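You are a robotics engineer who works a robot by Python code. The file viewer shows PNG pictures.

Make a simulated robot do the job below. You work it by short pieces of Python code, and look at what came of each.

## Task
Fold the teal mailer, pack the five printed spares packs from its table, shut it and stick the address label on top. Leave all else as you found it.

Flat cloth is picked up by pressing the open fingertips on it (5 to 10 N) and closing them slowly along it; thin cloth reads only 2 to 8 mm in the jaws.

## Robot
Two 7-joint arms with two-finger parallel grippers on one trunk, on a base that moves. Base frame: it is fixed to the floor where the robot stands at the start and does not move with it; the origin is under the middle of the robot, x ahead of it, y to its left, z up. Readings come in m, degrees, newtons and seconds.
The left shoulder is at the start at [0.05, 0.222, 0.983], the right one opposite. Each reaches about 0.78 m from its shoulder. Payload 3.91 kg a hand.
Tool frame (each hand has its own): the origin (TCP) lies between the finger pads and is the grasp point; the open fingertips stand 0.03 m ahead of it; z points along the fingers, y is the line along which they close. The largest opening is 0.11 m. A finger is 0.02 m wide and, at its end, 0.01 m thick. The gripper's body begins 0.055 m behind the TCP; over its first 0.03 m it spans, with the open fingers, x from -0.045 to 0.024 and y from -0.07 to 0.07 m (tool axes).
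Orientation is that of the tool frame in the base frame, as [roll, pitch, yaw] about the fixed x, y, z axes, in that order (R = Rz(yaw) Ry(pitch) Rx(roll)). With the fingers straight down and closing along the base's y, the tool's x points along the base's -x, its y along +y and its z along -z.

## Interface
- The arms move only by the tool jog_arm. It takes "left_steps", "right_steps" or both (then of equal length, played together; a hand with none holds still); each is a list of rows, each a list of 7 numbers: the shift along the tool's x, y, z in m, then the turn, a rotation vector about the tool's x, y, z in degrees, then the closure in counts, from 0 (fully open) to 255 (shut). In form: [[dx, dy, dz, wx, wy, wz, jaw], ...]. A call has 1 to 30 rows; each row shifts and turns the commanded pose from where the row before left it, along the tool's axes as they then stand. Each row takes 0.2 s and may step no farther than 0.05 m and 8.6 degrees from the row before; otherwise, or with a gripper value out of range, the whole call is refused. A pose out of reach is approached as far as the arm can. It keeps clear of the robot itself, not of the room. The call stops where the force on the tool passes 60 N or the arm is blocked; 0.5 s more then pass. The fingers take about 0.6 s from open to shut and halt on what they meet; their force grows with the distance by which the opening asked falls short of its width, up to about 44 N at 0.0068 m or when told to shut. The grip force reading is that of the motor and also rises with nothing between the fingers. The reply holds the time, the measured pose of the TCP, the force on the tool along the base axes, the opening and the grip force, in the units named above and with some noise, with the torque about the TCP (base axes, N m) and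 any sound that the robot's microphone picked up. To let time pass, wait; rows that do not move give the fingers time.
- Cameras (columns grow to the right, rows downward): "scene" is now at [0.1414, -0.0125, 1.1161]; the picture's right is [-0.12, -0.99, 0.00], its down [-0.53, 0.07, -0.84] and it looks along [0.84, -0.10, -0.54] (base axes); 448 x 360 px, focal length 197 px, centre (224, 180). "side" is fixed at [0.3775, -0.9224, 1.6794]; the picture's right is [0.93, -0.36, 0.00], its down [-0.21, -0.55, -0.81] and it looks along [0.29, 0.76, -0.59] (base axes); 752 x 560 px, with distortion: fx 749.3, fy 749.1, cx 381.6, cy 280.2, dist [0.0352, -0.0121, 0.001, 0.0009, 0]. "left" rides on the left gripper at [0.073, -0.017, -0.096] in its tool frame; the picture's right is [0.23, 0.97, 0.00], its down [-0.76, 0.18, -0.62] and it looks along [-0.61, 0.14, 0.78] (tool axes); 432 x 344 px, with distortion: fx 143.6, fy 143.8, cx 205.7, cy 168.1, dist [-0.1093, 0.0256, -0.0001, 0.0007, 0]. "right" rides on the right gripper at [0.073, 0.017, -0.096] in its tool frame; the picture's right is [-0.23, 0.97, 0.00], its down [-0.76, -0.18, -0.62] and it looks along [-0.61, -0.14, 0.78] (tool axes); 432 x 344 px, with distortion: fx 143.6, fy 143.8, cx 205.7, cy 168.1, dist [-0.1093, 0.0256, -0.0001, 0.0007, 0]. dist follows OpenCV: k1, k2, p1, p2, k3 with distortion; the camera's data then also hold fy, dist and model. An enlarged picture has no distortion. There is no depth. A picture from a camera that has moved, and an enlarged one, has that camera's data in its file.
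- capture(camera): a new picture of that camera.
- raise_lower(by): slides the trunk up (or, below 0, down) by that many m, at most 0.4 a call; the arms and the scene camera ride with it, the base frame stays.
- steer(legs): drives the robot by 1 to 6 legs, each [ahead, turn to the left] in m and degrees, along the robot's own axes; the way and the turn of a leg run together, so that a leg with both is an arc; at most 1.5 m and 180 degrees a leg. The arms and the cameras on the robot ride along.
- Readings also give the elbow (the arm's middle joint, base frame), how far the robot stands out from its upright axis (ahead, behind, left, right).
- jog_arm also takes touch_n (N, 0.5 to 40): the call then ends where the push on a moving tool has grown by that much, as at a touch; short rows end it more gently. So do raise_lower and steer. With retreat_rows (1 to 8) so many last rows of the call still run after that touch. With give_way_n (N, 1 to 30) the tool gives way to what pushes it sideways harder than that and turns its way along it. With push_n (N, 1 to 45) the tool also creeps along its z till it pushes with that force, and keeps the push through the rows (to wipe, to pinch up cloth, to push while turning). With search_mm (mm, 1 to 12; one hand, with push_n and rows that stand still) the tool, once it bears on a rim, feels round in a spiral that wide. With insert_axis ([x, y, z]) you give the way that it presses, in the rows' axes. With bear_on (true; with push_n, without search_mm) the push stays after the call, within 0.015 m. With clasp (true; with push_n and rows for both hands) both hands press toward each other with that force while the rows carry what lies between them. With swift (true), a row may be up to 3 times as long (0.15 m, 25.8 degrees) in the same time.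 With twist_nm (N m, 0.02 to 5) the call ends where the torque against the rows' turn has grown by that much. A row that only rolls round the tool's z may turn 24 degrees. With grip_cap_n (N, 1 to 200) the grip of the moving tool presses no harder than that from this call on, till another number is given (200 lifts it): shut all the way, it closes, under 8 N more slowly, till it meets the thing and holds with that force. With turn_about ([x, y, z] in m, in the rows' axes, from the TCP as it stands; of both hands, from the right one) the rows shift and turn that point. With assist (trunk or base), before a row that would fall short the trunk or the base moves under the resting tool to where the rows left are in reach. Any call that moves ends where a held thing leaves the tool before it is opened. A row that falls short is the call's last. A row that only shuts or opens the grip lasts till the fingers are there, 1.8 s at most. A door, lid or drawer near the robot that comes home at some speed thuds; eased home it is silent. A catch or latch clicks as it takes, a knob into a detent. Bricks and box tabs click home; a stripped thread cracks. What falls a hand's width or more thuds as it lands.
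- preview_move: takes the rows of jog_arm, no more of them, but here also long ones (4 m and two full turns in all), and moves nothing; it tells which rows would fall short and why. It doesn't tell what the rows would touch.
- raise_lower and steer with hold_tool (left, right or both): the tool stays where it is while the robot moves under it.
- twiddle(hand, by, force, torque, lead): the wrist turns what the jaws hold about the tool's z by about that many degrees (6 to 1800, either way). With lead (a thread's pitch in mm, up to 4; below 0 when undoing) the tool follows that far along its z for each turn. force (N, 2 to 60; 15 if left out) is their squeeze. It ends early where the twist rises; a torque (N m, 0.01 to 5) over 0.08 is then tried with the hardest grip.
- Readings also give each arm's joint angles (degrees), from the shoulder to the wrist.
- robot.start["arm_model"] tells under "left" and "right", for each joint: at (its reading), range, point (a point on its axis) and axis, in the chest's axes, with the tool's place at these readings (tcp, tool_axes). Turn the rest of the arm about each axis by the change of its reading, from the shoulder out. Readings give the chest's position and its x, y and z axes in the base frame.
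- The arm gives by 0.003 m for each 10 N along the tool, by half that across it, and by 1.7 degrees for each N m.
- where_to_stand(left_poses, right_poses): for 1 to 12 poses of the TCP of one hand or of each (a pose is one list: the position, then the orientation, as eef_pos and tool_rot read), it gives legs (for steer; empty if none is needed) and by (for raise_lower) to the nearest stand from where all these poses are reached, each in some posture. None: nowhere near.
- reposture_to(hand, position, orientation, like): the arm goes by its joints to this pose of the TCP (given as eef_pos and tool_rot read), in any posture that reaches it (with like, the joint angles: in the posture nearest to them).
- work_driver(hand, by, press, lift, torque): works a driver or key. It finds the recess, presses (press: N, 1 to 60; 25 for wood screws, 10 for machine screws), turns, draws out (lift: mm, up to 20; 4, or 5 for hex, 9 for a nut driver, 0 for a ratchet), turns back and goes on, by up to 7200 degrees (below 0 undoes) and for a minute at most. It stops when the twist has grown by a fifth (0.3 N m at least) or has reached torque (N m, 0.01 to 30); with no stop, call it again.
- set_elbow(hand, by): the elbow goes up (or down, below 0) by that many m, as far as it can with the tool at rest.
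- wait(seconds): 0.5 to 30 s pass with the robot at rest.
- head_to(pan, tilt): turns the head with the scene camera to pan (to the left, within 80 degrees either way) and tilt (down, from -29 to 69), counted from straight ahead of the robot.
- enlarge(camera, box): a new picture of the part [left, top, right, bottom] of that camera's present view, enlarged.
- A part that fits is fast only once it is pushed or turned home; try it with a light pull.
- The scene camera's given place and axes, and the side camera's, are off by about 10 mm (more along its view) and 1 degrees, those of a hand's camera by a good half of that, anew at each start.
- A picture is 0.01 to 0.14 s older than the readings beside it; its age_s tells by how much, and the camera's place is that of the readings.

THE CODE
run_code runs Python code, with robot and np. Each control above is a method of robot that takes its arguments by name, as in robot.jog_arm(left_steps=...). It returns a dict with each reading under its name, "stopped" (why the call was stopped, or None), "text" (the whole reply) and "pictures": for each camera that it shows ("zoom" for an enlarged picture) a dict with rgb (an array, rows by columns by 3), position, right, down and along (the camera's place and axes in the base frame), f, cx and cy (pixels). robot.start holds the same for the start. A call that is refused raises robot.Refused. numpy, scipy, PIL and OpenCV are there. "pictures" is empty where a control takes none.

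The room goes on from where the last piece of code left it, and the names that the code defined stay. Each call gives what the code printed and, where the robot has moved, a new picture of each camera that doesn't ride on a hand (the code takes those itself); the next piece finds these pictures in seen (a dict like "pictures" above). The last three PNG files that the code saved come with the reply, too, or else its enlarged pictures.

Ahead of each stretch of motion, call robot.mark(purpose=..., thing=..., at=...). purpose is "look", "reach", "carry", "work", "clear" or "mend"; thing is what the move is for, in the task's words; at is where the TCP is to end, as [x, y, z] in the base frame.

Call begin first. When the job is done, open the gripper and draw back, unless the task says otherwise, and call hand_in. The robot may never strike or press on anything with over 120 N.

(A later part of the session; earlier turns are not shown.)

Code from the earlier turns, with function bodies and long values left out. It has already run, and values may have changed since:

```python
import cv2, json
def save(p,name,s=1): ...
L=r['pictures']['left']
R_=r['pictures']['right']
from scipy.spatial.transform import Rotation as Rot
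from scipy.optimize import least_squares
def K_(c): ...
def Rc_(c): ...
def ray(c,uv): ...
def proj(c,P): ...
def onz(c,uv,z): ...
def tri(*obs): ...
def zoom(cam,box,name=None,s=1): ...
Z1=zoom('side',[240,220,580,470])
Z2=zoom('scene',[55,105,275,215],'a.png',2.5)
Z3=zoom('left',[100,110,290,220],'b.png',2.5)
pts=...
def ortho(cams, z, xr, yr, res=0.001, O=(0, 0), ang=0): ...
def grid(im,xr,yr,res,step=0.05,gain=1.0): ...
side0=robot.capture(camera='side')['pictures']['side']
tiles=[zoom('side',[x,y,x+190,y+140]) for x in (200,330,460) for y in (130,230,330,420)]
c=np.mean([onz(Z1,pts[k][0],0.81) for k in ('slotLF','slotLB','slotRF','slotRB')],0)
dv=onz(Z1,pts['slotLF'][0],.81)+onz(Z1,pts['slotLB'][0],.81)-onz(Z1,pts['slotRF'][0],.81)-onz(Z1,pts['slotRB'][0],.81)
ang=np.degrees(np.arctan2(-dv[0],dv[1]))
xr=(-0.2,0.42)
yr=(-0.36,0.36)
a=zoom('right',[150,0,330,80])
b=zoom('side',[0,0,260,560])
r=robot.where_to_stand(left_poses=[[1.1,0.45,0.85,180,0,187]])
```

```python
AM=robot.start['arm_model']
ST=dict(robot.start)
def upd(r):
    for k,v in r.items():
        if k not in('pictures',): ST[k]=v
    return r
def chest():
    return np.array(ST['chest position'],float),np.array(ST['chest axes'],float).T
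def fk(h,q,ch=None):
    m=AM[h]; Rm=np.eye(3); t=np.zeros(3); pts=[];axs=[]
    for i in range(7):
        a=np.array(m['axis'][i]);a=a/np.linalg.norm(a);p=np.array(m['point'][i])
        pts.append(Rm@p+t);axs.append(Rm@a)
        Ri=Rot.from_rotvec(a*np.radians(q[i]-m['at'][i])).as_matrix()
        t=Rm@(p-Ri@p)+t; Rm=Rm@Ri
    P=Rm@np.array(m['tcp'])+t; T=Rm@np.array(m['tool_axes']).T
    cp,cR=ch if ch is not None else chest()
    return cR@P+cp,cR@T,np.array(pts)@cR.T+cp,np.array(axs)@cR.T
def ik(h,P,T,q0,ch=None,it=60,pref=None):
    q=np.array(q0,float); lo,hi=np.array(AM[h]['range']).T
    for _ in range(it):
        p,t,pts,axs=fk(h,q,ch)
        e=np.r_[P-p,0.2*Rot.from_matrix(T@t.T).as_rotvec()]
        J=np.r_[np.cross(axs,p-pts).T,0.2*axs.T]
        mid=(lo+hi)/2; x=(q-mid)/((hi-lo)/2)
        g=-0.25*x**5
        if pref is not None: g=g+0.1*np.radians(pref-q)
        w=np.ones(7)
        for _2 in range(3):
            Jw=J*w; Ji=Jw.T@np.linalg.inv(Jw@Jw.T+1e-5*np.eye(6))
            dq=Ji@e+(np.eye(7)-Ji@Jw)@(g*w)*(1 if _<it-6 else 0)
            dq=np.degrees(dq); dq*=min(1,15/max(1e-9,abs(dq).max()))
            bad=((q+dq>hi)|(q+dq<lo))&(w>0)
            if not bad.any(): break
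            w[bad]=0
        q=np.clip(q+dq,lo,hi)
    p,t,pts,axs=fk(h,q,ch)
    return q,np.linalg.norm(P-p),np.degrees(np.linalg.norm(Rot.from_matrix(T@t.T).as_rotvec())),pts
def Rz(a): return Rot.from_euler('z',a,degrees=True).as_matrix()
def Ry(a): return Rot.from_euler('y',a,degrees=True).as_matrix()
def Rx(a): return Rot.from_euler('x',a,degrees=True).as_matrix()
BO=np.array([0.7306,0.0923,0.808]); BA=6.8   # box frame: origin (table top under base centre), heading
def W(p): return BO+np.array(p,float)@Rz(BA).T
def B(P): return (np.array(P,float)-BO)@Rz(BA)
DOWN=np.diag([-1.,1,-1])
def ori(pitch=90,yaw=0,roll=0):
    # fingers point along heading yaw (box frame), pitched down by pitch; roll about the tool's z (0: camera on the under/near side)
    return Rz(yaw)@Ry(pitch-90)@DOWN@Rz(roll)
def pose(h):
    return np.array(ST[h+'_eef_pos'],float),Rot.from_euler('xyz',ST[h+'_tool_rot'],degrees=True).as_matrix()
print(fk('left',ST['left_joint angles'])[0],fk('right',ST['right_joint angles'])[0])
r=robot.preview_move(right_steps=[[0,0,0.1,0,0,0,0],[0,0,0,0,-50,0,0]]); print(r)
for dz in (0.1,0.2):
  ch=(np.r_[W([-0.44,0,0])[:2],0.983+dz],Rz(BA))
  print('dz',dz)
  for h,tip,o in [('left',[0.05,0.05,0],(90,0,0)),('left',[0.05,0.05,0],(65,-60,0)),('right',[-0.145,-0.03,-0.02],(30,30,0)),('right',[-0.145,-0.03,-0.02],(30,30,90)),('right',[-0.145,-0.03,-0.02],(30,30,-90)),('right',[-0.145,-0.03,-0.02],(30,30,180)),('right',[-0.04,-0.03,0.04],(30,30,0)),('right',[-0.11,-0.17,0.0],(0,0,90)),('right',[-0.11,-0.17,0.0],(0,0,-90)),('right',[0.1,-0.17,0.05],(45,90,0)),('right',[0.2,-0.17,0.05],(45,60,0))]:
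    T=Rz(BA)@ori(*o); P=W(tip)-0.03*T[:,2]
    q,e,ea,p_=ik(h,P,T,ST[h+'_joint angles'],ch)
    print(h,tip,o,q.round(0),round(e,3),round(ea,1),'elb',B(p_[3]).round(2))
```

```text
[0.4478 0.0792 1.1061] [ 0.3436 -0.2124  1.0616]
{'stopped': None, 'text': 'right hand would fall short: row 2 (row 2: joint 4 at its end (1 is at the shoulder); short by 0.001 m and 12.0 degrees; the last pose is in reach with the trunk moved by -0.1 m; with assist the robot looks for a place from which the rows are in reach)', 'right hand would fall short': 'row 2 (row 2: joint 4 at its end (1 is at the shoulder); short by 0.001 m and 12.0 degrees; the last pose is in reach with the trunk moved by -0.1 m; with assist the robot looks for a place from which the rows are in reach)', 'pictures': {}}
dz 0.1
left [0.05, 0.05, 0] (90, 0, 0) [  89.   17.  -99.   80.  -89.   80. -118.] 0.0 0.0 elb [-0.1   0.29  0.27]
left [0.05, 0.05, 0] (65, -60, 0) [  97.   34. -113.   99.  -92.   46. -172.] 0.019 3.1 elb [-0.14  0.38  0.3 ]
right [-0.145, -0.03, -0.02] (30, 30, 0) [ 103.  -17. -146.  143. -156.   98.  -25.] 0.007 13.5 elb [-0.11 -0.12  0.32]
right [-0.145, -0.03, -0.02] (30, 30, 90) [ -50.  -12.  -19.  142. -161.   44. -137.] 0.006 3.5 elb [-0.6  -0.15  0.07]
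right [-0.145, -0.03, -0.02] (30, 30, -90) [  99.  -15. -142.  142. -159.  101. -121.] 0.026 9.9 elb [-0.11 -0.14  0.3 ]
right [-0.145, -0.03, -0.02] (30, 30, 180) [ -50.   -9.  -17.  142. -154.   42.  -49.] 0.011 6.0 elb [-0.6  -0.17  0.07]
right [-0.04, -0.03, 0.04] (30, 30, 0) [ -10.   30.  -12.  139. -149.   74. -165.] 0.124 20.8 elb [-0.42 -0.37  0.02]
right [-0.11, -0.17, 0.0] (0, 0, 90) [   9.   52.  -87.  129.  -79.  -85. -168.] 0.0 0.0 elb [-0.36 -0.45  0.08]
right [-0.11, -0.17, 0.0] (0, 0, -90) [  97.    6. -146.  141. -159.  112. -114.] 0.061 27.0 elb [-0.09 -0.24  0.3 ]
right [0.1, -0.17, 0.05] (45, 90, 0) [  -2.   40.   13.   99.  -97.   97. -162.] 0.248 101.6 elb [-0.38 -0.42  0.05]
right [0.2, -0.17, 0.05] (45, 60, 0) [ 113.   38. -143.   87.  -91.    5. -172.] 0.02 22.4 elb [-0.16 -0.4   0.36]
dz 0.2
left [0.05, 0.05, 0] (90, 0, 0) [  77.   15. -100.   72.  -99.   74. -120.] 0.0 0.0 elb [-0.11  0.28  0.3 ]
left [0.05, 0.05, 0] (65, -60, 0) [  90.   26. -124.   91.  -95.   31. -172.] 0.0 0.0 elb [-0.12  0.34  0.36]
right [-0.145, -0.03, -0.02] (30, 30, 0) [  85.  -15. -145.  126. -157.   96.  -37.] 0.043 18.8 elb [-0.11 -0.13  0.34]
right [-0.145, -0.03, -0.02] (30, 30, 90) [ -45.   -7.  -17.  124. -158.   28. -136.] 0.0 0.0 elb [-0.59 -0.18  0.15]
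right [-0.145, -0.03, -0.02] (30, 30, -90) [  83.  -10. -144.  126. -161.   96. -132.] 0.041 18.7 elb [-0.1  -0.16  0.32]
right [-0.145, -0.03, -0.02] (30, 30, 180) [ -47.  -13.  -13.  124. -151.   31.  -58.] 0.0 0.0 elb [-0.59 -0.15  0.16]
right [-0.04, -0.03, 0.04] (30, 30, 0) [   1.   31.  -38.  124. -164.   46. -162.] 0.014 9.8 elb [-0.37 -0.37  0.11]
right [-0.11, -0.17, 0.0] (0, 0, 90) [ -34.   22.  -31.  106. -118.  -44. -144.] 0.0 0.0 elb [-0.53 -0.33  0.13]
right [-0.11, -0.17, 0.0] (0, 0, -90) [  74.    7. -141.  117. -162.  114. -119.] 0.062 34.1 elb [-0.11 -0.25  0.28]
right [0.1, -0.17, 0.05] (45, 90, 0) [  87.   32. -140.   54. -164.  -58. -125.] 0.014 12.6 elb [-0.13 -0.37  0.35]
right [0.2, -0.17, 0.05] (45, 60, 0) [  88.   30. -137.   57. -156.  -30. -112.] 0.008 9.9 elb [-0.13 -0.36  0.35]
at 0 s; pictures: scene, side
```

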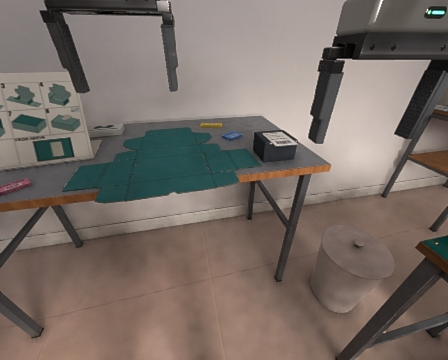

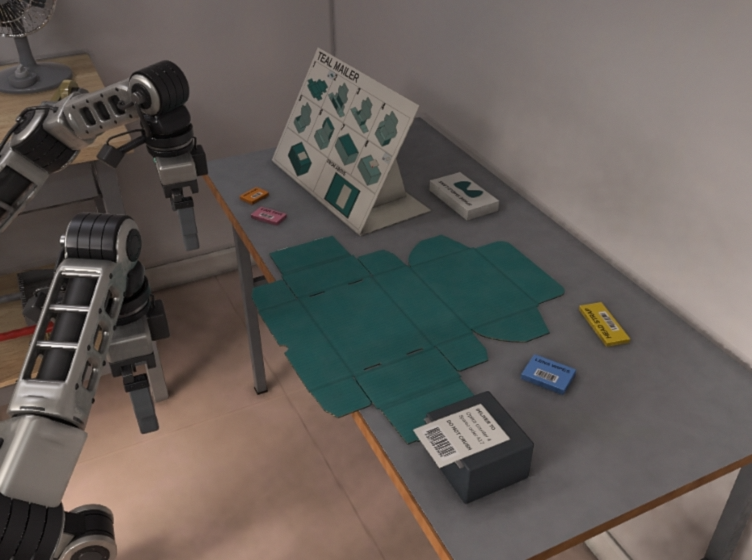

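```python
I0=(np.zeros(3),np.eye(3))
for h in ('left','right'):
    p,t,pts,axs=fk(h,np.zeros(7),I0)
    print(h,p);print(t.round(3));print(np.c_[pts,axs].round(4))
```

```text
left [ 0.0499  0.2222 -0.7756]
[[-1. -0.  0.]
 [-0.  1. -0.]
 [-0. -0. -1.]]
[[ 0.05    0.1578  0.      0.     -1.      0.    ]
 [ 0.05    0.2222  0.      1.      0.      0.    ]
 [ 0.05    0.2222 -0.0893 -0.0001  0.      1.    ]
 [ 0.07    0.2222 -0.2976  0.0001 -1.      0.    ]
 [ 0.05    0.2222 -0.3898 -0.0001  0.0001  1.    ]
 [ 0.05    0.2222 -0.5856  0.0003 -1.      0.0001]
 [ 0.0499  0.2222 -0.6406 -0.0001  0.0001  1.    ]]
right [ 0.0501 -0.2221 -0.7757]
[[-1.  0.  0.]
 [ 0.  1. -0.]
 [-0. -0. -1.]]
[[ 0.05   -0.1578  0.      0.     -1.      0.    ]
 [ 0.05   -0.2222  0.     -1.      0.      0.    ]
 [ 0.05   -0.2221 -0.0893  0.      0.     -1.    ]
 [ 0.07   -0.2221 -0.2977 -0.     -1.     -0.    ]
 [ 0.05   -0.2221 -0.3898  0.0001  0.     -1.    ]
 [ 0.05   -0.2221 -0.5857 -0.     -1.     -0.0001]
 [ 0.0501 -0.2221 -0.6407  0.0001 -0.     -1.    ]]
at 0 s; pictures: none, as the robot has not moved
```

```python
RNG=np.array(AM['left']['range'])
def _R(ax,a):
    a=np.atleast_1d(a);c,s=np.cos(a),np.sin(a);M=np.zeros((len(a),3,3));i,j=[(1,2),(2,0),(0,1)][ax]
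    M[:,ax,ax]=1;M[:,i,i]=c;M[:,j,j]=c;M[:,i,j]=-s;M[:,j,i]=s;return M
SW=np.radians(np.arange(-60,150,3.))
def aik(h,P,T,ch=None):
    """all solutions over swivel (0 = elbow down, + = out); returns q[2,n,7], elbow[n,3] or None"""
    cp,cR=ch if ch is not None else chest(); s=1 if h=='left' else -1
    p=cR.T@(P-cp); t=cR.T@T; S=np.array([0.05,s*0.2222,0]); w=p-0.19*t[:,2]-S; d=np.linalg.norm(w)
    a=np.hypot(.2976,.02);b=np.hypot(.288,.02)
    if d>a+b-1e-4: return None
    q4=np.arccos(np.clip((d*d-a*a-b*b)/(2*a*b),-1,1))+np.arctan2(.02,.2976)+np.arctan2(.02,.288)
    e0=np.array([.02,0,-.2976]); R4=_R(1,-q4)[0]; w0=e0+R4@np.array([-.02,0,-.288])
    n0=w0/d; m0=e0-n0*(e0@n0); m0/=np.linalg.norm(m0); F0=np.c_[n0,m0,np.cross(n0,m0)]
    n=w/d; ref=np.array([-0.7,0,-0.7]); m1=ref-n*(ref@n); m1/=np.linalg.norm(m1); m2=np.cross(n,m1)*s
    m=np.cos(SW)[:,None]*m1+np.sin(SW)[:,None]*m2
    F=np.stack([np.tile(n,(len(SW),1)),m,np.cross(n,m)],-1); Rs=F@F0.T
    q2=np.arcsin(-Rs[:,1,2]); q1=-np.arctan2(Rs[:,0,2],Rs[:,2,2]); q3=np.arctan2(Rs[:,1,0],Rs[:,1,1])
    Rw=np.transpose(Rs@R4,(0,2,1))@(t@DOWN.T)
    out=[]
    for sg in (1,-1):
        b6=sg*np.arccos(np.clip(Rw[:,2,2],-1,1))  # q6
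        k=-sg
        q5=np.arctan2(k*Rw[:,1,2],k*Rw[:,0,2]); q7=np.arctan2(k*Rw[:,2,1],-k*Rw[:,2,0])
        out.append(np.degrees(np.c_[q1,s*q2,s*q3,np.full(len(SW),q4),s*q5,b6,s*q7]))
    return np.array(out),(Rs@e0+S)@cR.T+cp
def margin(q): return np.minimum(q-RNG[:,0],RNG[:,1]-q).min(-1)
for h in ('left','right'):
    q,e=aik(h,*pose(h)); i=np.argmin(abs(q[0]-ST[h+'_joint angles']).sum(1)); print(np.degrees(SW[i]),q[0,i],e[i])
def stand(u,dz,v=0): return (np.r_[W([u,v,0])[:2],0.983+dz],Rz(BA))
def tp(tip,o):
    T=Rz(BA)@(ori(*o) if len(np.shape(o))==1 else o); return W(tip)-0.03*T[:,2],T
def rep(h,tip,o,ch):
    r=aik(h,*tp(tip,o),ch)
    if r is None: print(h,tip,o,'far');return
    s=''
    for b in (0,1):
        m=margin(r[0][b]); ok=np.degrees(SW[m>3]); i=np.argmax(m)
        s+=' | '+(('%d..%d best %d '%(ok.min(),ok.max(),np.degrees(SW[i]))+str(r[0][b,i].round(0).astype(int))) if len(ok) else 'no')
    print(h[0],tip,o,s)
for u,dz in ((-0.44,0.12),(-0.44,0.22)):
  print(u,dz); ch=stand(u,dz)
  for a in [('left',[0.05,0.05,0],(90,0,0)),('left',[0.05,0.05,0],(65,-60,0)),('right',[-0.145,-0.03,-0.02],(30,30,0)),('right',[-0.145,-0.03,-0.02],(45,30,0)),('right',[-0.04,-0.03,0.04],(40,30,0)),('right',[-0.11,-0.17,0.0],(0,0,90)),('right',[-0.11,-0.17,0.0],(0,0,-90)),('right',[-0.11,-0.17,0.0],(30,0,0)),('right',[0.1,-0.17,0.05],(45,90,0)),('right',[0.2,-0.17,0.05],(45,60,0)),('right',[-0.05,-0.12,0.02],(90,0,0)),('right',[-0.05,-0.12,0.02],(90,90,0)),('right',[-0.05,-0.12,0.02],(90,-90,0)),('right',[0.05,-0.12,0.02],(110,0,0))]:
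    rep(*a,ch)
```

```text
147.0 [ 123.2365   13.6942  -80.1422   61.1383  -67.2603  119.7697 -123.4771] [0.2945 0.2736 1.1467]
117.0 [ 130.5385   48.749   -87.4297  102.4367  -54.0915  114.6467 -117.4432] [ 0.2106 -0.4327  1.1208]
-0.44 0.12
l [0.05, 0.05, 0] (90, 0, 0)  | 57..147 best 119 [  90   16 -105   79  -87   75 -118] | 57..147 best 119 [  90   16 -105   79   93  -75   62]
l [0.05, 0.05, 0] (65, -60, 0)  | 12..54 best 33 [  34    9  -27   98 -143  100  157] | -6..147 best 84 [ 64  34 -74  98  69 -69   0]
r [-0.145, -0.03, -0.02] (30, 30, 0)  | 27..135 best 29 [ -29   23  -40  139  159   46 -160] | -21..135 best -21 [-52 -18 -19 139  17 -43 -51]
r [-0.145, -0.03, -0.02] (45, 30, 0)  | no | no
r [-0.04, -0.03, 0.04] (40, 30, 0)  | no | -3..147 best 3 [ -8 -13 -22 136  -2 -84 -18]
r [-0.11, -0.17, 0.0] (0, 0, 90)  | -21..111 best 9 [-47   8 -16 125  52  22  34] | -21..111 best 9 [ -47    8  -16  125 -128  -22 -146]
r [-0.11, -0.17, 0.0] (0, 0, -90)  | -21..111 best 9 [ -47    8  -16  125   52   22 -146] | -21..111 best 9 [ -47    8  -16  125 -128  -22   34]
r [-0.11, -0.17, 0.0] (30, 0, 0)  | no | no
r [0.1, -0.17, 0.05] (45, 90, 0)  | -3..123 best 87 [ 84  45 -97  68 -44  65  98] | -3..108 best 72 [ 72  44 -76  68 121 -72 -77]
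r [0.2, -0.17, 0.05] (45, 60, 0)  | -29..129 best 90 [ 84  38 -98  60 -51  46 123] | -59..114 best 66 [ 69  37 -68  60 104 -57 -50]
r [-0.05, -0.12, 0.02] (90, 0, 0)  | 72..147 best 108 [  87   38  -98  112  -95   82 -105] | 72..147 best 108 [ 87  38 -98 112  85 -82  75]
r [-0.05, -0.12, 0.02] (90, 90, 0)  | 72..147 best 84 [  63   36  -69  112 -109  102  161] | 72..147 best 108 [ 87  38 -98 112  85 -82 -15]
r [-0.05, -0.12, 0.02] (90, -90, 0)  | 72..147 best 108 [ 87  38 -98 112 -95  82 -15] | 72..147 best 84 [  63   36  -69  112   71 -102  161]
r [0.05, -0.12, 0.02] (110, 0, 0)  | 75..147 best 126 [  96   15 -118   59  -58   87 -143] | 75..147 best 126 [  96   15 -118   59  122  -87   37]
-0.44 0.22
l [0.05, 0.05, 0] (90, 0, 0)  | 36..147 best 99 [  69   14  -91   70 -108   78 -123] | 3..147 best 99 [ 69  14 -91  70  72 -78  57]
l [0.05, 0.05, 0] (65, -60, 0)  | 12..66 best 36 [  27   12  -32   88 -144   83  153] | -12..147 best 93 [ 63  31 -89  88  67 -51  -1]
r [-0.145, -0.03, -0.02] (30, 30, 0)  | -21..132 best 45 [ -20   31  -50  119  139   34 -128] | -21..132 best 6 [-40   4 -23 119   7 -22 -22]
r [-0.145, -0.03, -0.02] (45, 30, 0)  | no | -18..138 best 0 [-37  -3 -23 125  -4 -48 -18]
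r [-0.04, -0.03, 0.04] (40, 30, 0)  | no | -12..144 best 12 [-14   0 -23 123   2 -61 -10]
r [-0.11, -0.17, 0.0] (0, 0, 90)  | -24..119 best 51 [-21  33 -49 101  76  59  32] | -24..119 best 29 [ -33   21  -30  101 -123  -44 -139]
r [-0.11, -0.17, 0.0] (0, 0, -90)  | -24..119 best 29 [ -33   21  -30  101   57   44 -139] | -24..119 best 51 [ -21   33  -49  101 -104  -59   32]
r [-0.11, -0.17, 0.0] (30, 0, 0)  | -3..126 best 9 [ -42    7  -16  126  143   29 -143] | -21..126 best -3 [-44  -3 -10 126 -23 -23  16]
r [0.1, -0.17, 0.05] (45, 90, 0)  | -33..129 best 87 [ 70  39 -92  56 -46  62  87] | -59..108 best 69 [ 60  37 -70  56 116 -69 -87]
r [0.2, -0.17, 0.05] (45, 60, 0)  | -33..132 best 36 [  50   23  -35   47 -101   63  117] | -59..108 best 36 [ 50  23 -35  47  79 -63 -63]
r [-0.05, -0.12, 0.02] (90, 0, 0)  | 48..147 best 105 [  74   35 -101  105 -108   74 -107] | 48..147 best 105 [  74   35 -101  105   72  -74   73]
r [-0.05, -0.12, 0.02] (90, 90, 0)  | 48..147 best 75 [  46   33  -66  105 -125   96  153] | 48..147 best 105 [  74   35 -101  105   72  -74  -17]
r [-0.05, -0.12, 0.02] (90, -90, 0)  | 48..147 best 105 [  74   35 -101  105 -108   74  -17] | 48..147 best 75 [ 46  33 -66 105  55 -96 153]
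r [0.05, -0.12, 0.02] (110, 0, 0)  | 39..147 best 105 [  76   13 -100   48  -80   88 -145] | 39..147 best 119 [  82   11 -115   48  114  -82   33]
at 0 s; pictures: none, as the robot has not moved
```

```python
def dp(h,poses,ch,q0=None,maxstep=28,verbose=False):
    sols=[]
    for P,T in poses:
        r=aik(h,P,T,ch)
        if r is None: return None
        sols.append(r[0].reshape(-1,7))
    def cost(q):
        m=margin(q); return np.where(m<1,1e6,(40/(m+4))**2)
    C=cost(sols[0])+(0 if q0 is None else 0.05*((sols[0]-q0)**2).sum(1)); bp=[]
    for a,b in zip(sols[:-1],sols[1:]):
        D=b[:,None]-a[None]; M=C[None]+0.01*(D**2).sum(-1)+1e5*(abs(D).max(-1)>maxstep)
        i=M.argmin(1); bp.append(i); C=M.min(1)+cost(b)
    i=C.argmin(); tot=C[i]; idx=[i]
    for b in bp[::-1]: idx.append(b[idx[-1]])
    idx=idx[::-1]; Q=np.array([s[i] for s,i in zip(sols,idx)])
    return tot,Q,np.degrees(SW)[np.array(idx)%len(SW)]
def rot_about(tip,T,pt,axis,deg):
    R=Rot.from_rotvec(np.array(axis,float)*np.radians(deg)).as_matrix()
    return np.array(pt)+R@(np.array(tip)-pt),R@T
def frontpath(s,roll,mx=125):
    tip0=np.array([-0.125,s*0.155,0.0015]);T0=ori(0,0,roll);out=[]
    for a in list(np.arange(0,mx+1,5))+list(np.arange(mx-5,89,-5)):
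        out.append(rot_about(tip0,T0,[-0.079,0,0.0015],[0,1,0],a))
    t1,T1=out[-1]
    for a in np.arange(5,mx+1,5): out.append(rot_about(t1,T1,[-0.079,s*0.12,0],[0,0,-s],a))
    return [tp(*o) for o in out]
for u in (-0.44,-0.5,-0.55):
  for dz in (0.05,0.13,0.22):
    for roll in (90,-90):
        r=dp('right',frontpath(-1,roll),stand(u,dz))
        if r is None: print(u,dz,roll,'far');continue
        print(u,dz,roll,round(r[0]),'minmargin',margin(r[1]).min().round(0),r[1][0].round(0),r[1][25].round(0),r[1][-1].round(0),r[2][[0,9,18,25,-1]].round(0))
print(ori(0,0,-90))
```

```text
-0.44 0.05 90 13100808 minmargin -34.0 [ -57.   -5.  -16.  140. -145.   -8. -141.] [ 109.   27. -121.   82.  -44.   96.  -46.] [ 109.   33. -104.  111.  -76.   81. -140.] [ -9. 105. 111. 126. 126.]
-0.44 0.05 -90 13000195 minmargin -17.0 [  42.   46. -122.  140.  -71. -111.    7.] [ 109.   27. -121.   82.  136.  -96.  -46.] [ 109.   33. -104.  111.  104.  -81. -140.] [102. 105. 111. 126. 126.]
-0.44 0.13 90 9000316 minmargin -8.0 [-52.  -6. -11. 123.   6.  19.  72.] [  95.   28. -114.   79.  124.  -94.  135.] [  98.   33. -107.  111.   92.  -76.   42.] [ -9.  36.  81. 117. 120.]
-0.44 0.13 -90 9000220 minmargin -8.0 [  20.   47. -103.  123.  -78.  -96.   16.] [  97.   27. -117.   79.  126.  -92.  -46.] [  95.   34. -103.  111.   90.  -79. -138.] [ 90.  93. 102. 120. 117.]
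-0.44 0.22 90 298 minmargin 6.0 [-42.   2. -14. 101.  21.  33.  64.] [ 73.  27. -96.  71. 104. -97. 134.] [  79.   33. -101.  106.   76.  -77.   41.] [  3.  18.  75.  99. 108.]
-0.44 0.22 -90 219 minmargin 6.0 [  8.  40. -92. 101. -83. -88.  29.] [  80.   25. -109.   71.  114.  -90.  -48.] [  79.   33. -101.  106.   76.  -77. -139.] [ 84.  90.  96. 111. 108.]
-0.5 0.05 90 9000279 minmargin -8.0 [-31.  21. -29. 136. -76. -37. 165.] [ 108.   16. -129.   60.  142. -101.  121.] [ 110.   28. -108.   96.  106.  -80.   29.] [ 27.  72. 102. 135. 126.]
-0.5 0.05 -90 9000224 minmargin -8.0 [  56.   45. -123.  136.  -55. -107.   15.] [ 108.   16. -129.   60.  142. -101.  -59.] [ 107.   29. -104.   96.  104.  -83. -150.] [108. 108. 114. 135. 123.]
-0.5 0.13 90 1000430 minmargin 1.0 [-41. -11.  -7. 120. -12.  10.  89.] [  94.   17. -119.   57.  129.  -99.  123.] [  96.   29. -105.   97.   94.  -78.   31.] [-12.  48.  87. 123. 117.]
-0.5 0.13 -90 1000372 minmargin 1.0 [  37.   44. -110.  120.  -65.  -97.   21.] [  95.   17. -122.   57.  131.  -98.  -58.] [  96.   29. -105.   97.   94.  -78. -149.] [ 99.  99. 108. 126. 117.]
-0.5 0.22 90 201 minmargin 11.0 [-34.  -7.  -7.  98.   4.  25.  77.] [  78.   14. -108.   45.  114.  -98.  119.] [  82.   28. -104.   92.   83.  -73.   31.] [ -6.  30.  81. 111. 111.]
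-0.5 0.22 -90 141 minmargin 14.0 [  23.   38. -101.   98.  -72.  -89.   31.] [  80.   13. -114.   45.  120.  -96.  -62.] [  80.   28. -101.   92.   81.  -75. -149.] [ 93.  93.  99. 117. 108.]
-0.55 0.05 90 2000436 minmargin 0.0 [-18.  23. -30. 131. -64. -41. 160.] [ 100.    2. -140.   28.  149. -112.  107.] [ 108.   23. -109.   82.  108.  -81.   20.] [ 33.  72. 105. 147. 126.]
-0.55 0.05 -90 2000411 minmargin 0.0 [  64.   44. -122.  131.  -46. -102.   21.] [ 100.    2. -140.   28.  149. -112.  -73.] [ 100.   25.  -97.   82.   99.  -89. -158.] [111. 111. 117. 147. 114.]
-0.55 0.13 90 257 minmargin 6.0 [-31. -13.  -5. 115. -29.   5. 105.] [  88.    0. -133.   20.  139. -109.  105.] [  95.   24. -105.   82.   97.  -78.   22.] [-12.  54.  96. 138. 117.]
-0.55 0.13 -90 216 minmargin 6.0 [  42.   44. -107.  115.  -58.  -91.   23.] [  88.    0. -133.   20.  139. -109.  -75.] [  93.   24. -102.   82.   95.  -80. -158.] [ 99.  99. 111. 138. 114.]
-0.55 0.22 90 far
-0.55 0.22 -90 far
[[-0. -0.  1.]
 [-1.  0.  0.]
 [-0. -1. -0.]]
at 0 s; pictures: none, as the robot has not moved
```

```python
def show(r,keys=('time','stopped')):
    upd(r); s='t %.1f stopped %s'%(r.get('time',-1),r.get('stopped'))
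    for h in ('left','right'):
        if h+'_eef_pos' in r:
            P,T=pose(h)
            s+='\n %s tip %s z %s F %s M %s gap %.4f gf %.1f q %s'%(h[0],B(P+0.03*T[:,2]).round(4),(Rz(-BA)@T[:,2]).round(2),(Rz(-BA)@r[h+'_ft_force']).round(1),(Rz(-BA)@r[h+'_torque']).round(2),r[h+'_finger_gap'],r[h+'_gripper_force'],np.round(r[h+'_joint angles']).astype(int))
    known=set(robot.start.keys())
    for k in r:
        if k not in known: s+='\n  * %s: %s'%(k,r[k])
    print(s); return r
tgt=W([-0.48,0,0]); print(tgt)
robot.mark(purpose='reach',thing='teal mailer',at=W([-0.155,-0.155,0.0]).tolist())
r=show(robot.raise_lower(by=0.23))
r=show(robot.steer(legs=[[0.128,12.6],[0.128,-5.7]])); print(r['text'])
r=show(robot.head_to(pan=0,tilt=56))
```

```text
[0.254  0.0355 0.808 ]
t 3.4 stopped None
 l tip [-0.2831  0.0193  0.4973] z [-0.  0. -1.] F [-0.3  0.2 -0.3] M [-0.   -0.02  0.01] gap 0.1100 gf 0.1 q [ 128   14  -90   60  -60  115 -127]
 r tip [-0.4213 -0.257   0.4528] z [-0.  0. -1.] F [ 0.3 -0.2  0.3] M [0.01 0.01 0.  ] gap 0.1098 gf 0.0 q [ 130   49  -86  102  -54  115 -117]
t 5.9 stopped None
 l tip [-0.0287  0.0768  0.4987] z [ 0. -0. -1.] F [ 0.1 -0.1  1. ] M [0.   0.01 0.04] gap 0.1100 gf 0.0 q [ 128   14  -90   60  -60  115 -127]
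 r tip [-0.1349 -0.2145  0.4527] z [ 0.  0. -1.] F [ 0.1  0.7 -0.1] M [-0.02  0.04  0.03] gap 0.1098 gf 0.0 q [ 130   49  -86  102  -54  115 -117]
time: 5.9
left_eef_pos: [0.693, 0.1652, 1.3367]
left_tool_rot: [-180.0, 0.1, -173.4]
left_ft_force: [0.1, -0.1, 1.0]
left_torque: [0.0, 0.01, 0.04]
left_finger_gap: 0.11
left_gripper_force: 0.0
left_joint angles: [128.3, 13.9, -89.8, 60.4, -60.3, 115.4, -126.6]
left_elbow: [0.5053, 0.3383, 1.3939]
right_eef_pos: [0.6221, -0.1367, 1.2907]
right_tool_rot: [179.9, 0.0, -173.5]
right_ft_force: [0.0, 0.7, -0.1]
right_torque: [-0.02, 0.04, 0.03]
right_finger_gap: 0.1098
right_gripper_force: 0.0
right_joint angles: [129.6, 48.7, -86.1, 102.3, -54.5, 115.3, -117.2]
right_elbow: [0.5169, -0.3712, 1.3488]
trunk travel left (down, up): [-0.454, 0.029]
robot x, y, heading: [0.2561, 0.037, 6.7]
stands out: [0.496, 0.293, 0.337, 0.496]
chest position: [0.2562, 0.0346, 1.213]
chest axes: [[0.9935, 0.1141, -0.0007], [-0.1141, 0.9935, 0.0], [0.0007, 0.0001, 1.0]]
head pan, tilt: [-7.0, 32.5]
t 7.1 stopped None
 l tip [-0.0288  0.0769  0.4991] z [ 0. -0. -1.] F [ 0.3 -0.2  0.3] M [-0.03 -0.04  0.  ] gap 0.1100 gf 0.1 q [ 128   14  -90   60  -60  115 -127]
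 r tip [-0.1351 -0.2146  0.453 ] z [ 0.  0. -1.] F [0.6 0.  0.8] M [-0.01  0.03  0.  ] gap 0.1098 gf 0.1 q [ 130   49  -86  102  -54  115 -117]
at 7 s; pictures: scene, side
```

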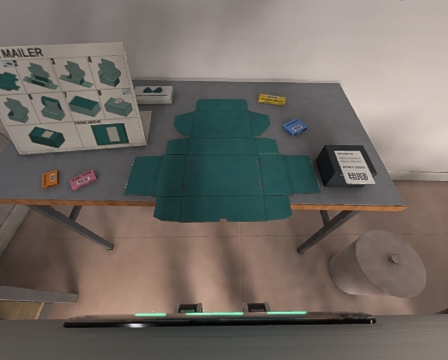

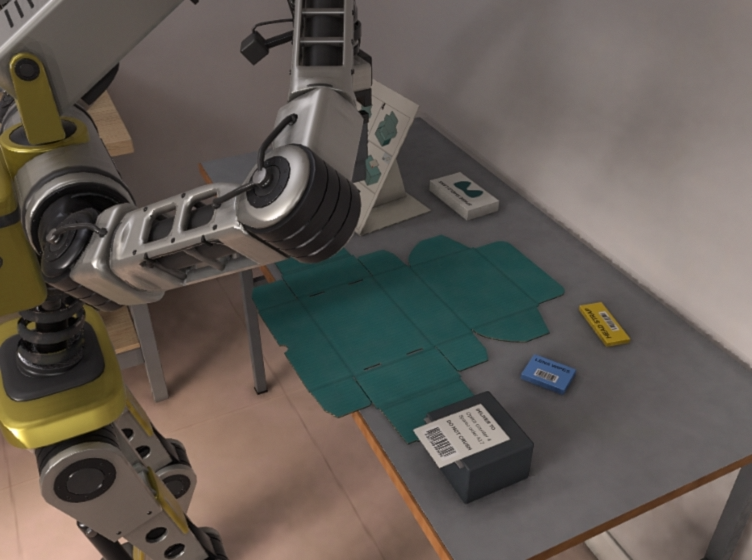

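```python
def cap(c): return robot.capture(camera=c)['pictures'][c]
sc1=cap('scene'); l1=cap('left'); r1=cap('right')
save(np.concatenate([l1['rgb'],r1['rgb']],1),'a.png',1.6)
sc1z=zoom('scene',[115,90,330,235],'b.png',2.5)
def zoom_on(cam,pts,pad=6,name=None,s=1,c=None):
    c=c or cap(cam); uv=proj(c,W(np.array(pts,float).reshape(-1,3))); h,w=c['rgb'].shape[:2]
    b=[max(0,uv[:,0].min()-pad),max(0,uv[:,1].min()-pad),min(w,uv[:,0].max()+pad),min(h,uv[:,1].max()+pad)]
    return zoom(cam,b,name,s)
slots=[[u,v,0.003] for v in (0.1165,-0.1165) for u in (-0.042,0.042)]
ZS={}
rows=[]
for cam,c in (('scene',sc1),('left',l1),('right',r1),('side',cap('side'))):
    row=[]
    for i,sl in enumerate(slots):
        try:
            z=zoom_on(cam,[np.array(sl)+[a,b,0] for a in(-.04,.04) for b in (-.04,.04)],2,c=c); ZS[cam,i]=z
            xr=(sl[0]-.035,sl[0]+.035);yr=(sl[1]-.035,sl[1]+.035)
            im=grid(ortho([z],0.811,xr,yr,0.0003,BO,BA),xr,yr,0.0003,0.01,1.6)[:233,:233]
        except Exception as e: print(cam,i,e); im=np.zeros((233,233,3),np.uint8)
        row.append(im)
    rows.append(np.concatenate(row,1))
save(np.concatenate(rows,0),'c.png')
```

```text
at 7 s; pictures: a.png, b.png, c.png
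```

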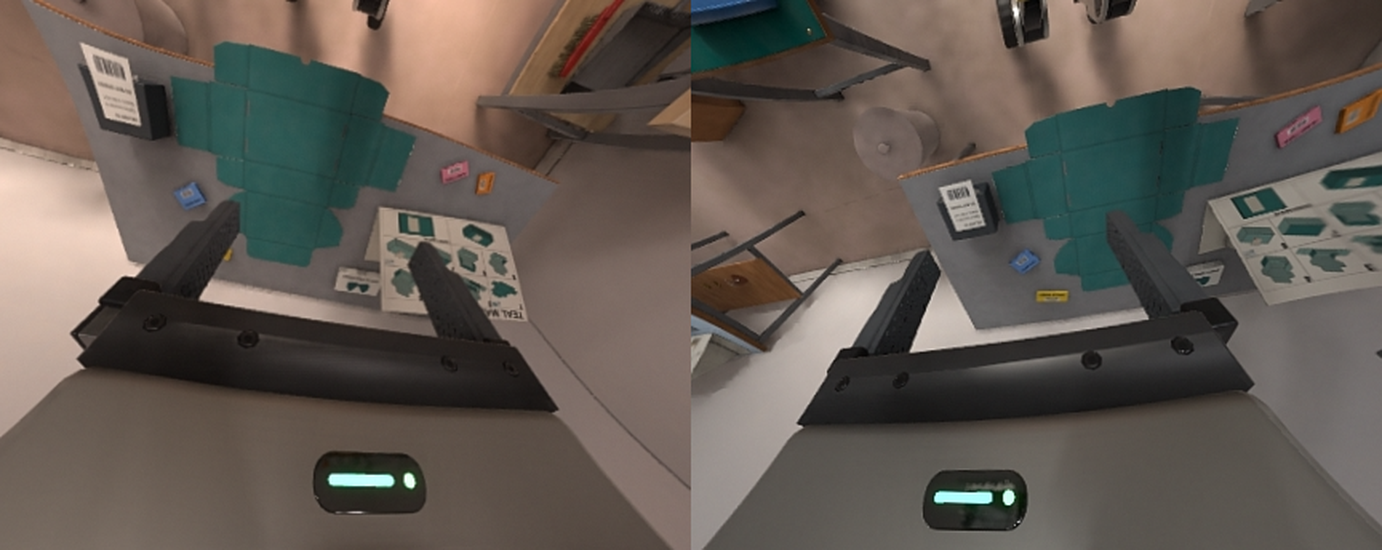

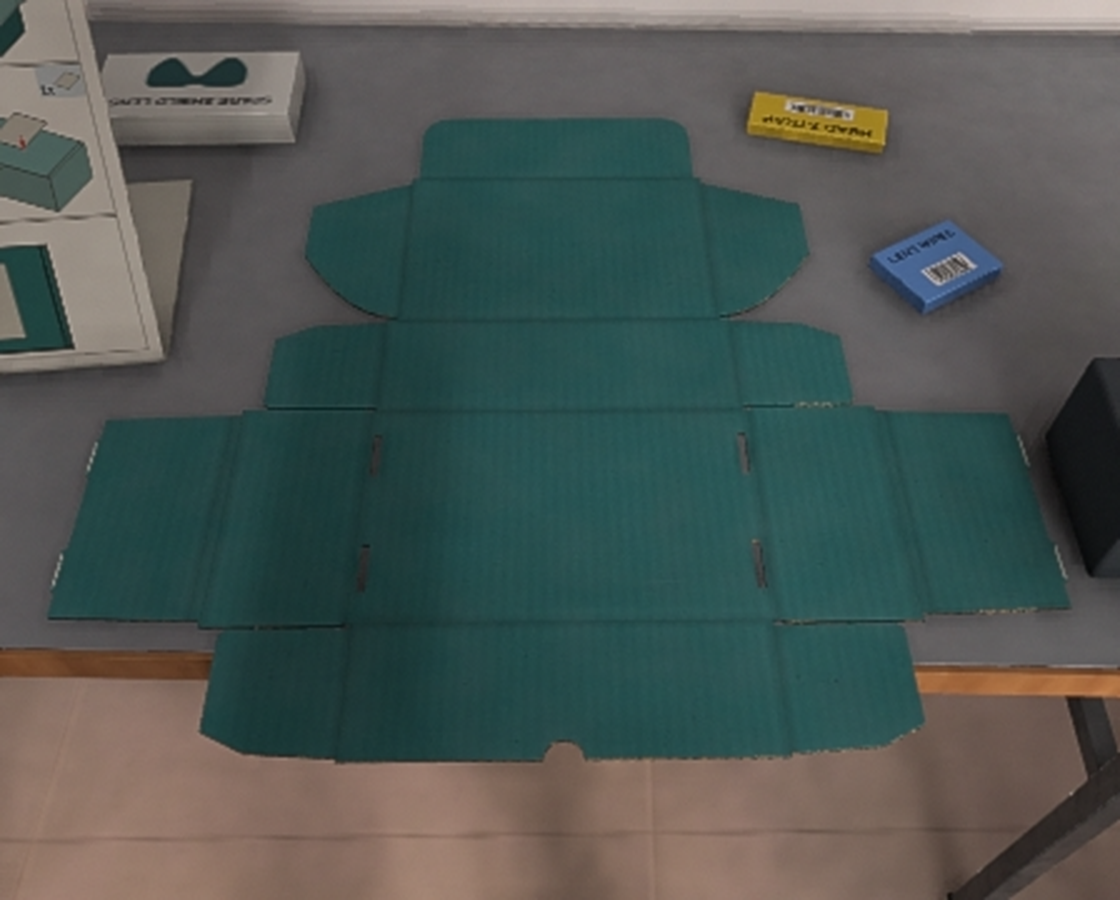

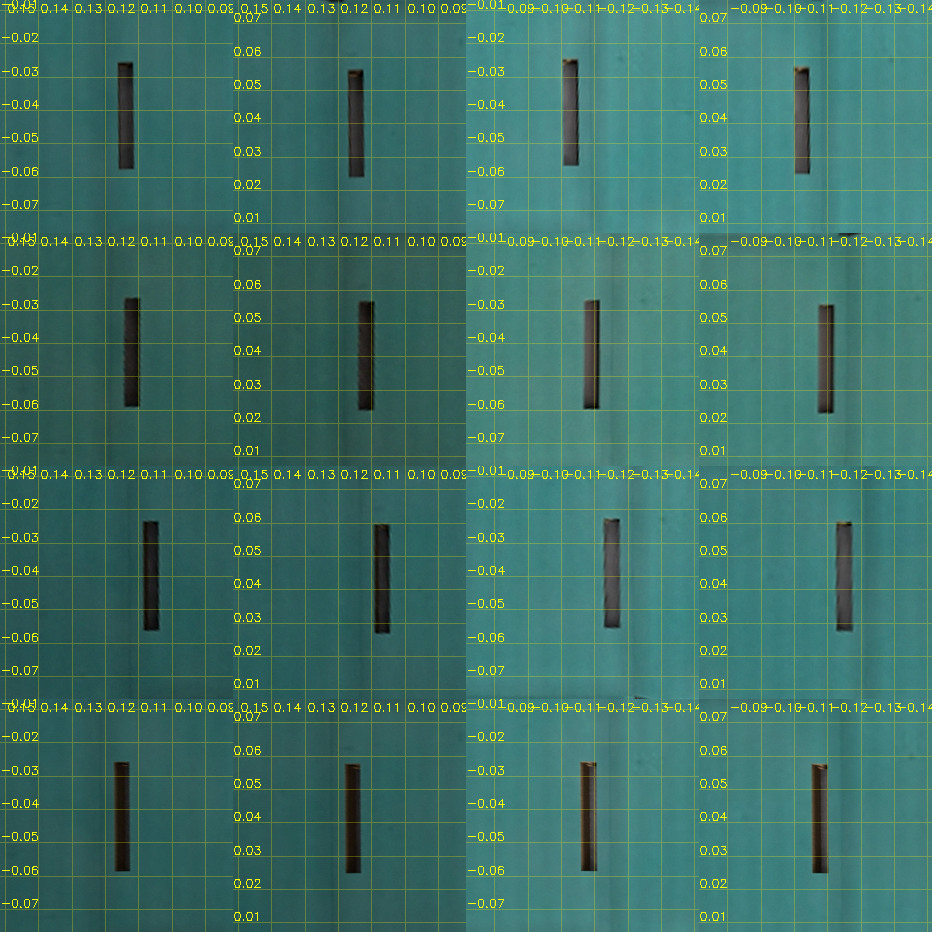

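```python
FT={}
ims=[]
for h in ('left','right'):
    P,T=pose(h); c=cap(h); row=[]
    for sg in (-1,1):
        pts3=np.array([P+T@np.array([x,sg*0.055,0.03]) for x in (-0.01,0.01)])
        uv=proj(c,pts3).mean(0)
        z=zoom(h,[uv[0]-36,uv[1]-22,uv[0]+36,uv[1]+36]); FT[h,sg]=(z,P,T)
        im=cv2.resize(z['rgb'],None,fx=1.5,fy=1.5,interpolation=cv2.INTER_CUBIC); im=np.clip(im*1.6,0,255).astype(np.uint8)
        for p in proj(z,pts3): cv2.circle(im,tuple(((p+0.5)*1.5-0.5).round().astype(int).tolist()),2,(255,0,0),-1)
        row.append(im[:510,:640]); print(h,sg,z['rgb'].shape,z['f'],proj(z,pts3)*1.5)
    ims.append(np.concatenate(row,1))
save(np.concatenate(ims,0),'a.png')
```

```text
left -1 (343, 432, 3) 799.5 [[343.462  282.6225]
 [341.6162 128.9624]]
left 1 (343, 432, 3) 816.4 [[286.9297 267.6623]
 [356.681  140.9118]]
right -1 (343, 432, 3) 813.6 [[376.3935 268.6792]
 [306.1733 140.5839]]
right 1 (343, 432, 3) 804.0 [[314.1729 290.9119]
 [316.292  134.2158]]
at 7 s; pictures: a.png
```

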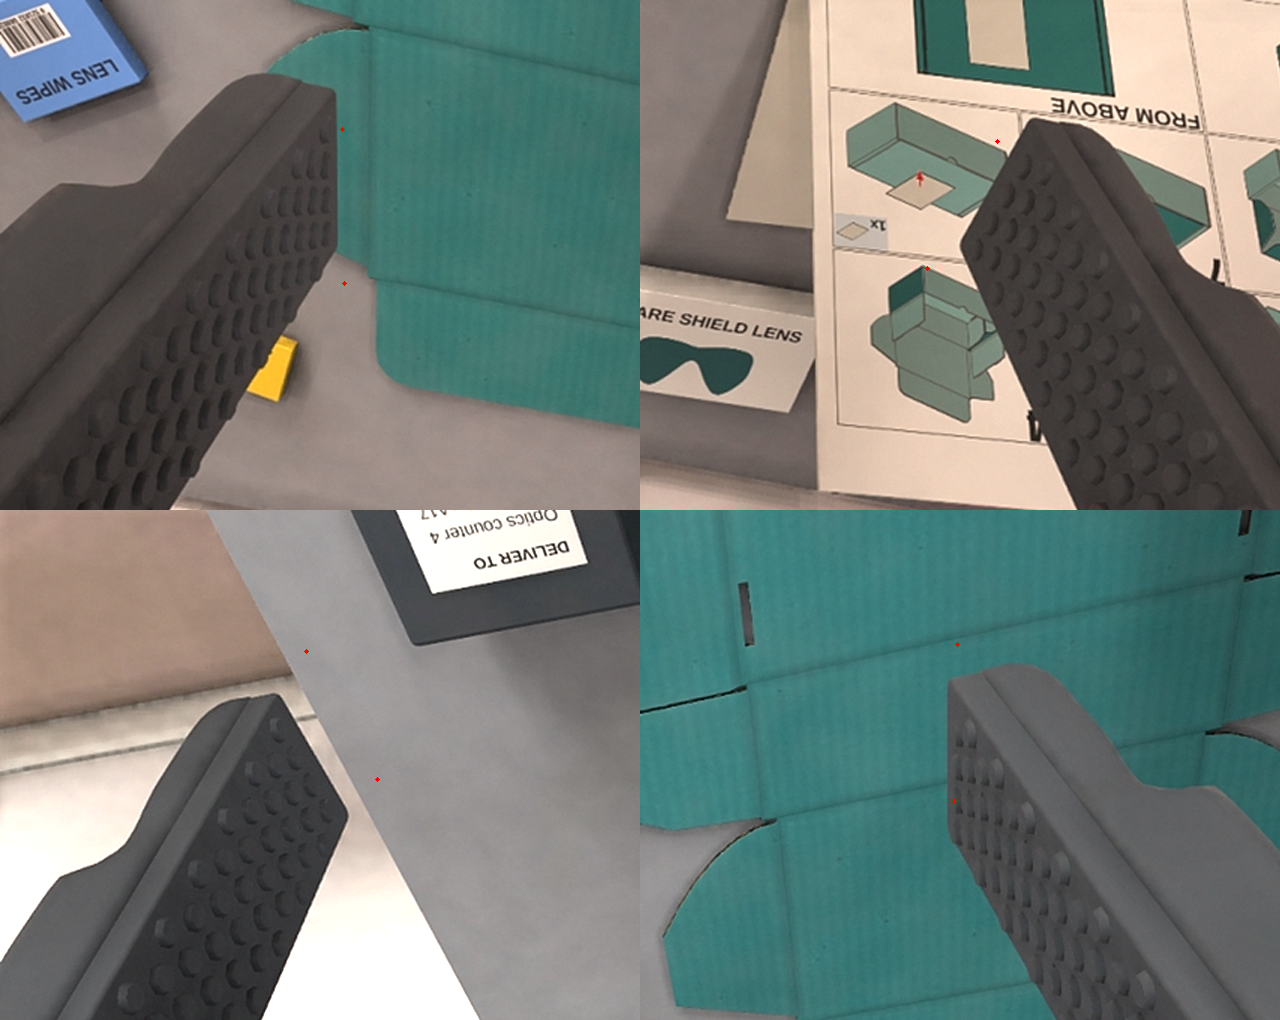

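```python
CAL={k:np.zeros(6) for k in ('scene','side','left','right')}
def cc(c,name,x=None):
    x=CAL[name] if x is None else x
    R0=Rc_(c); U,_,Vt=np.linalg.svd(R0); R0=U@Vt; R=R0@Rot.from_rotvec(x[:3]).as_matrix(); d=dict(c)
    d['position']=c['position']+R0@x[3:]; d['right'],d['down'],d['along']=R.T; return d
def teal(im):
    f=im.astype(np.float32)+3; return np.clip(((f[...,1]-f[...,0])/(f[...,1]+f[...,0])-0.08)/0.15,0,1)
KP={'sLF':(-.042,.115),'sLB':(.042,.115),'sRF':(-.042,-.118),'sRB':(.042,-.118),'notch':(-.155,-.002),'eLF':(-.148,.19),'eRF':(-.148,-.193),'wLF':(-.074,.292),'wLB':(.073,.293),'eLB':(.147,.19),'eRB':(.147,-.19),'gL':(.283,.186),'gR':(.283,-.184),'tL':(.387,.104),'tR':(.387,-.099)}
def patch(c,k,half,res=0.0004):
    u,v=KP[k]; return ortho(c if isinstance(c,list) else [c],0.811,(u-half,u+half-1e-9),(v-half,v+half-1e-9),res,BO,BA)
TPL={k:patch([side0]+tiles,k,0.022) for k in KP}
def match(c,k,res=0.0004):
    im=patch(c,k,0.038); m=cv2.matchTemplate(teal(im),teal(TPL[k]),cv2.TM_CCOEFF_NORMED); _,sc,_,(x,y)=cv2.minMaxLoc(m)
    if x in(0,m.shape[1]-1) or y in (0,m.shape[0]-1): return None,0
    f=lambda a,b,c:0.5*(a-c)/(a-2*b+c)
    x2=x+f(*m[y,x-1:x+2]);y2=y+f(*m[y-1:y+2,x]); o=(m.shape[0]-1)/2
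    u,v=KP[k]; return proj(c,W([u-(y2-o)*res,v-(x2-o)*res,0.003])),sc
OBS=[]
for name,c,sig in (('side',Z1,.6),('scene',Z2,.7),('left',Z3,.7)):
    for k in KP:
        uv,sc=match(c,k)
        if sc>0.8: OBS.append((name,c,k,uv,sig,0))
for name,c0 in (('scene',sc1),('left',l1),('right',r1)):
    for k,(u,v) in KP.items():
        z=zoom_on(name,[[u+a,v+b,0] for a in(-.1,.1) for b in (-.1,.1)],2,c=c0)
        uv,sc=match(z,k)
        if sc>0.85: OBS.append((name,z,k,uv,1.2,1))
FO=[]
for (h,sg),(a,b) in {('left',-1):((335,89),(337,247)),('left',1):((390,119),(320,245)),('right',-1):((277,183),(349,308)),('right',1):((308,171),(308,328))}.items():
    z,P,T=FT[h,sg]
    for x,uv in ((0.01,a),(-0.01,b)): FO.append((h,z,P+T@np.array([x,sg*0.055,0.03]),(np.array(uv)+.5)/1.5-.5,2.0))
keys=list(KP)
def resid(x):
    cal={n:x[6*i:6*i+6] for i,n in enumerate(CAL)}; zt=x[24]; pp=x[25:].reshape(-1,2); r=[]
    for n,c,k,uv,sig,_ in OBS:
        r+=list((proj(cc(c,n,cal[n]),W(np.r_[pp[keys.index(k)],zt]))-uv)/sig)
    for n,c,P,uv,sig in FO: r+=list((proj(cc(c,n,cal[n]),P)-uv)/sig)
    for n in cal:
        s=1 if n in('scene','side') else .6
        r+=list(cal[n][:3]/(s*0.012))+list(cal[n][3:]/(s*np.array([.007,.007,.012])))
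    return np.array(r)
x0=np.r_[np.zeros(24),0.003,np.array([KP[k] for k in keys]).ravel()]
sol=least_squares(resid,x0,loss='soft_l1',x_scale=0.01); x=sol.x
sd=np.sqrt(np.diag(np.linalg.inv(sol.jac.T@sol.jac)))
for i,n in enumerate(CAL): CAL[n]=x[6*i:6*i+6]; print(n,np.degrees(CAL[n][:3]).round(2),CAL[n][3:])
print('zt',x[24],sd[24],'n',len(OBS),'rms',np.sqrt((sol.fun**2).mean()))
PP=dict(zip(keys,x[25:].reshape(-1,2)))
for k in keys: print(k,PP[k],PP[k]-KP[k],sd[25+2*keys.index(k):][:2])
print([(o[0],o[5],o[2],sol.fun[2*i:2*i+2].round(1)) for i,o in enumerate(OBS) if abs(sol.fun[2*i:2*i+2]).max()>2]); print(sol.fun[2*len(OBS):][:16].round(1))
```

```text
scene [-0.36  0.37  0.  ] [ 0.0036  0.0001 -0.0079]
side [-0.29  0.01 -0.03] [ 0.0048  0.0026 -0.0043]
left [ 0.4   0.16 -0.34] [-0.0019  0.0036  0.006 ]
right [-0.01 -0.08 -0.03] [ 0.0025 -0.005   0.0037]
zt -0.007038422946737024 0.0009438756022555407 n 78 rms 0.5195696458226979
sLF [-0.0401  0.11  ] [ 0.0019 -0.005 ] [0.001  0.0011]
sLB [0.0446 0.1096] [ 0.0026 -0.0054] [0.0011 0.0012]
sRF [-0.0389 -0.1234] [ 0.0031 -0.0054] [0.0011 0.001 ]
sRB [ 0.0454 -0.1237] [ 0.0034 -0.0057] [0.0011 0.0011]
notch [-0.1525 -0.007 ] [ 0.0025 -0.005 ] [0.0009 0.0009]
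eLF [-0.1463  0.1842] [ 0.0017 -0.0058] [0.0009 0.001 ]
eRF [-0.1453 -0.198 ] [ 0.0027 -0.005 ] [0.0011 0.001 ]
wLF [-0.0722  0.2868] [ 0.0018 -0.0052] [0.001  0.0012]
wLB [0.0749 0.2872] [ 0.0019 -0.0058] [0.0011 0.0014]
eLB [0.1496 0.1842] [ 0.0026 -0.0058] [0.0011 0.0013]
eRB [ 0.1512 -0.1956] [ 0.0042 -0.0056] [0.0013 0.0012]
gL [0.2859 0.1797] [ 0.0029 -0.0063] [0.0013 0.0015]
gR [ 0.2874 -0.1903] [ 0.0044 -0.0063] [0.0016 0.0014]
tL [0.3905 0.0976] [ 0.0035 -0.0064] [0.0015 0.0016]
tR [ 0.3915 -0.1051] [ 0.0045 -0.0061] [0.0017 0.0015]
[('left', 0, 'eLB', array([-0.2,  2.4]))]
[ 0.6 -1.   0.2  1.1 -0.2 -0.8 -2.   1.8 -0.5 -1.2  0.3 -0.2  0.4  0.3 -0.1  0.5]
at 7 s; pictures: 109_zoom.png, 110_zoom.png, 111_zoom.png
```

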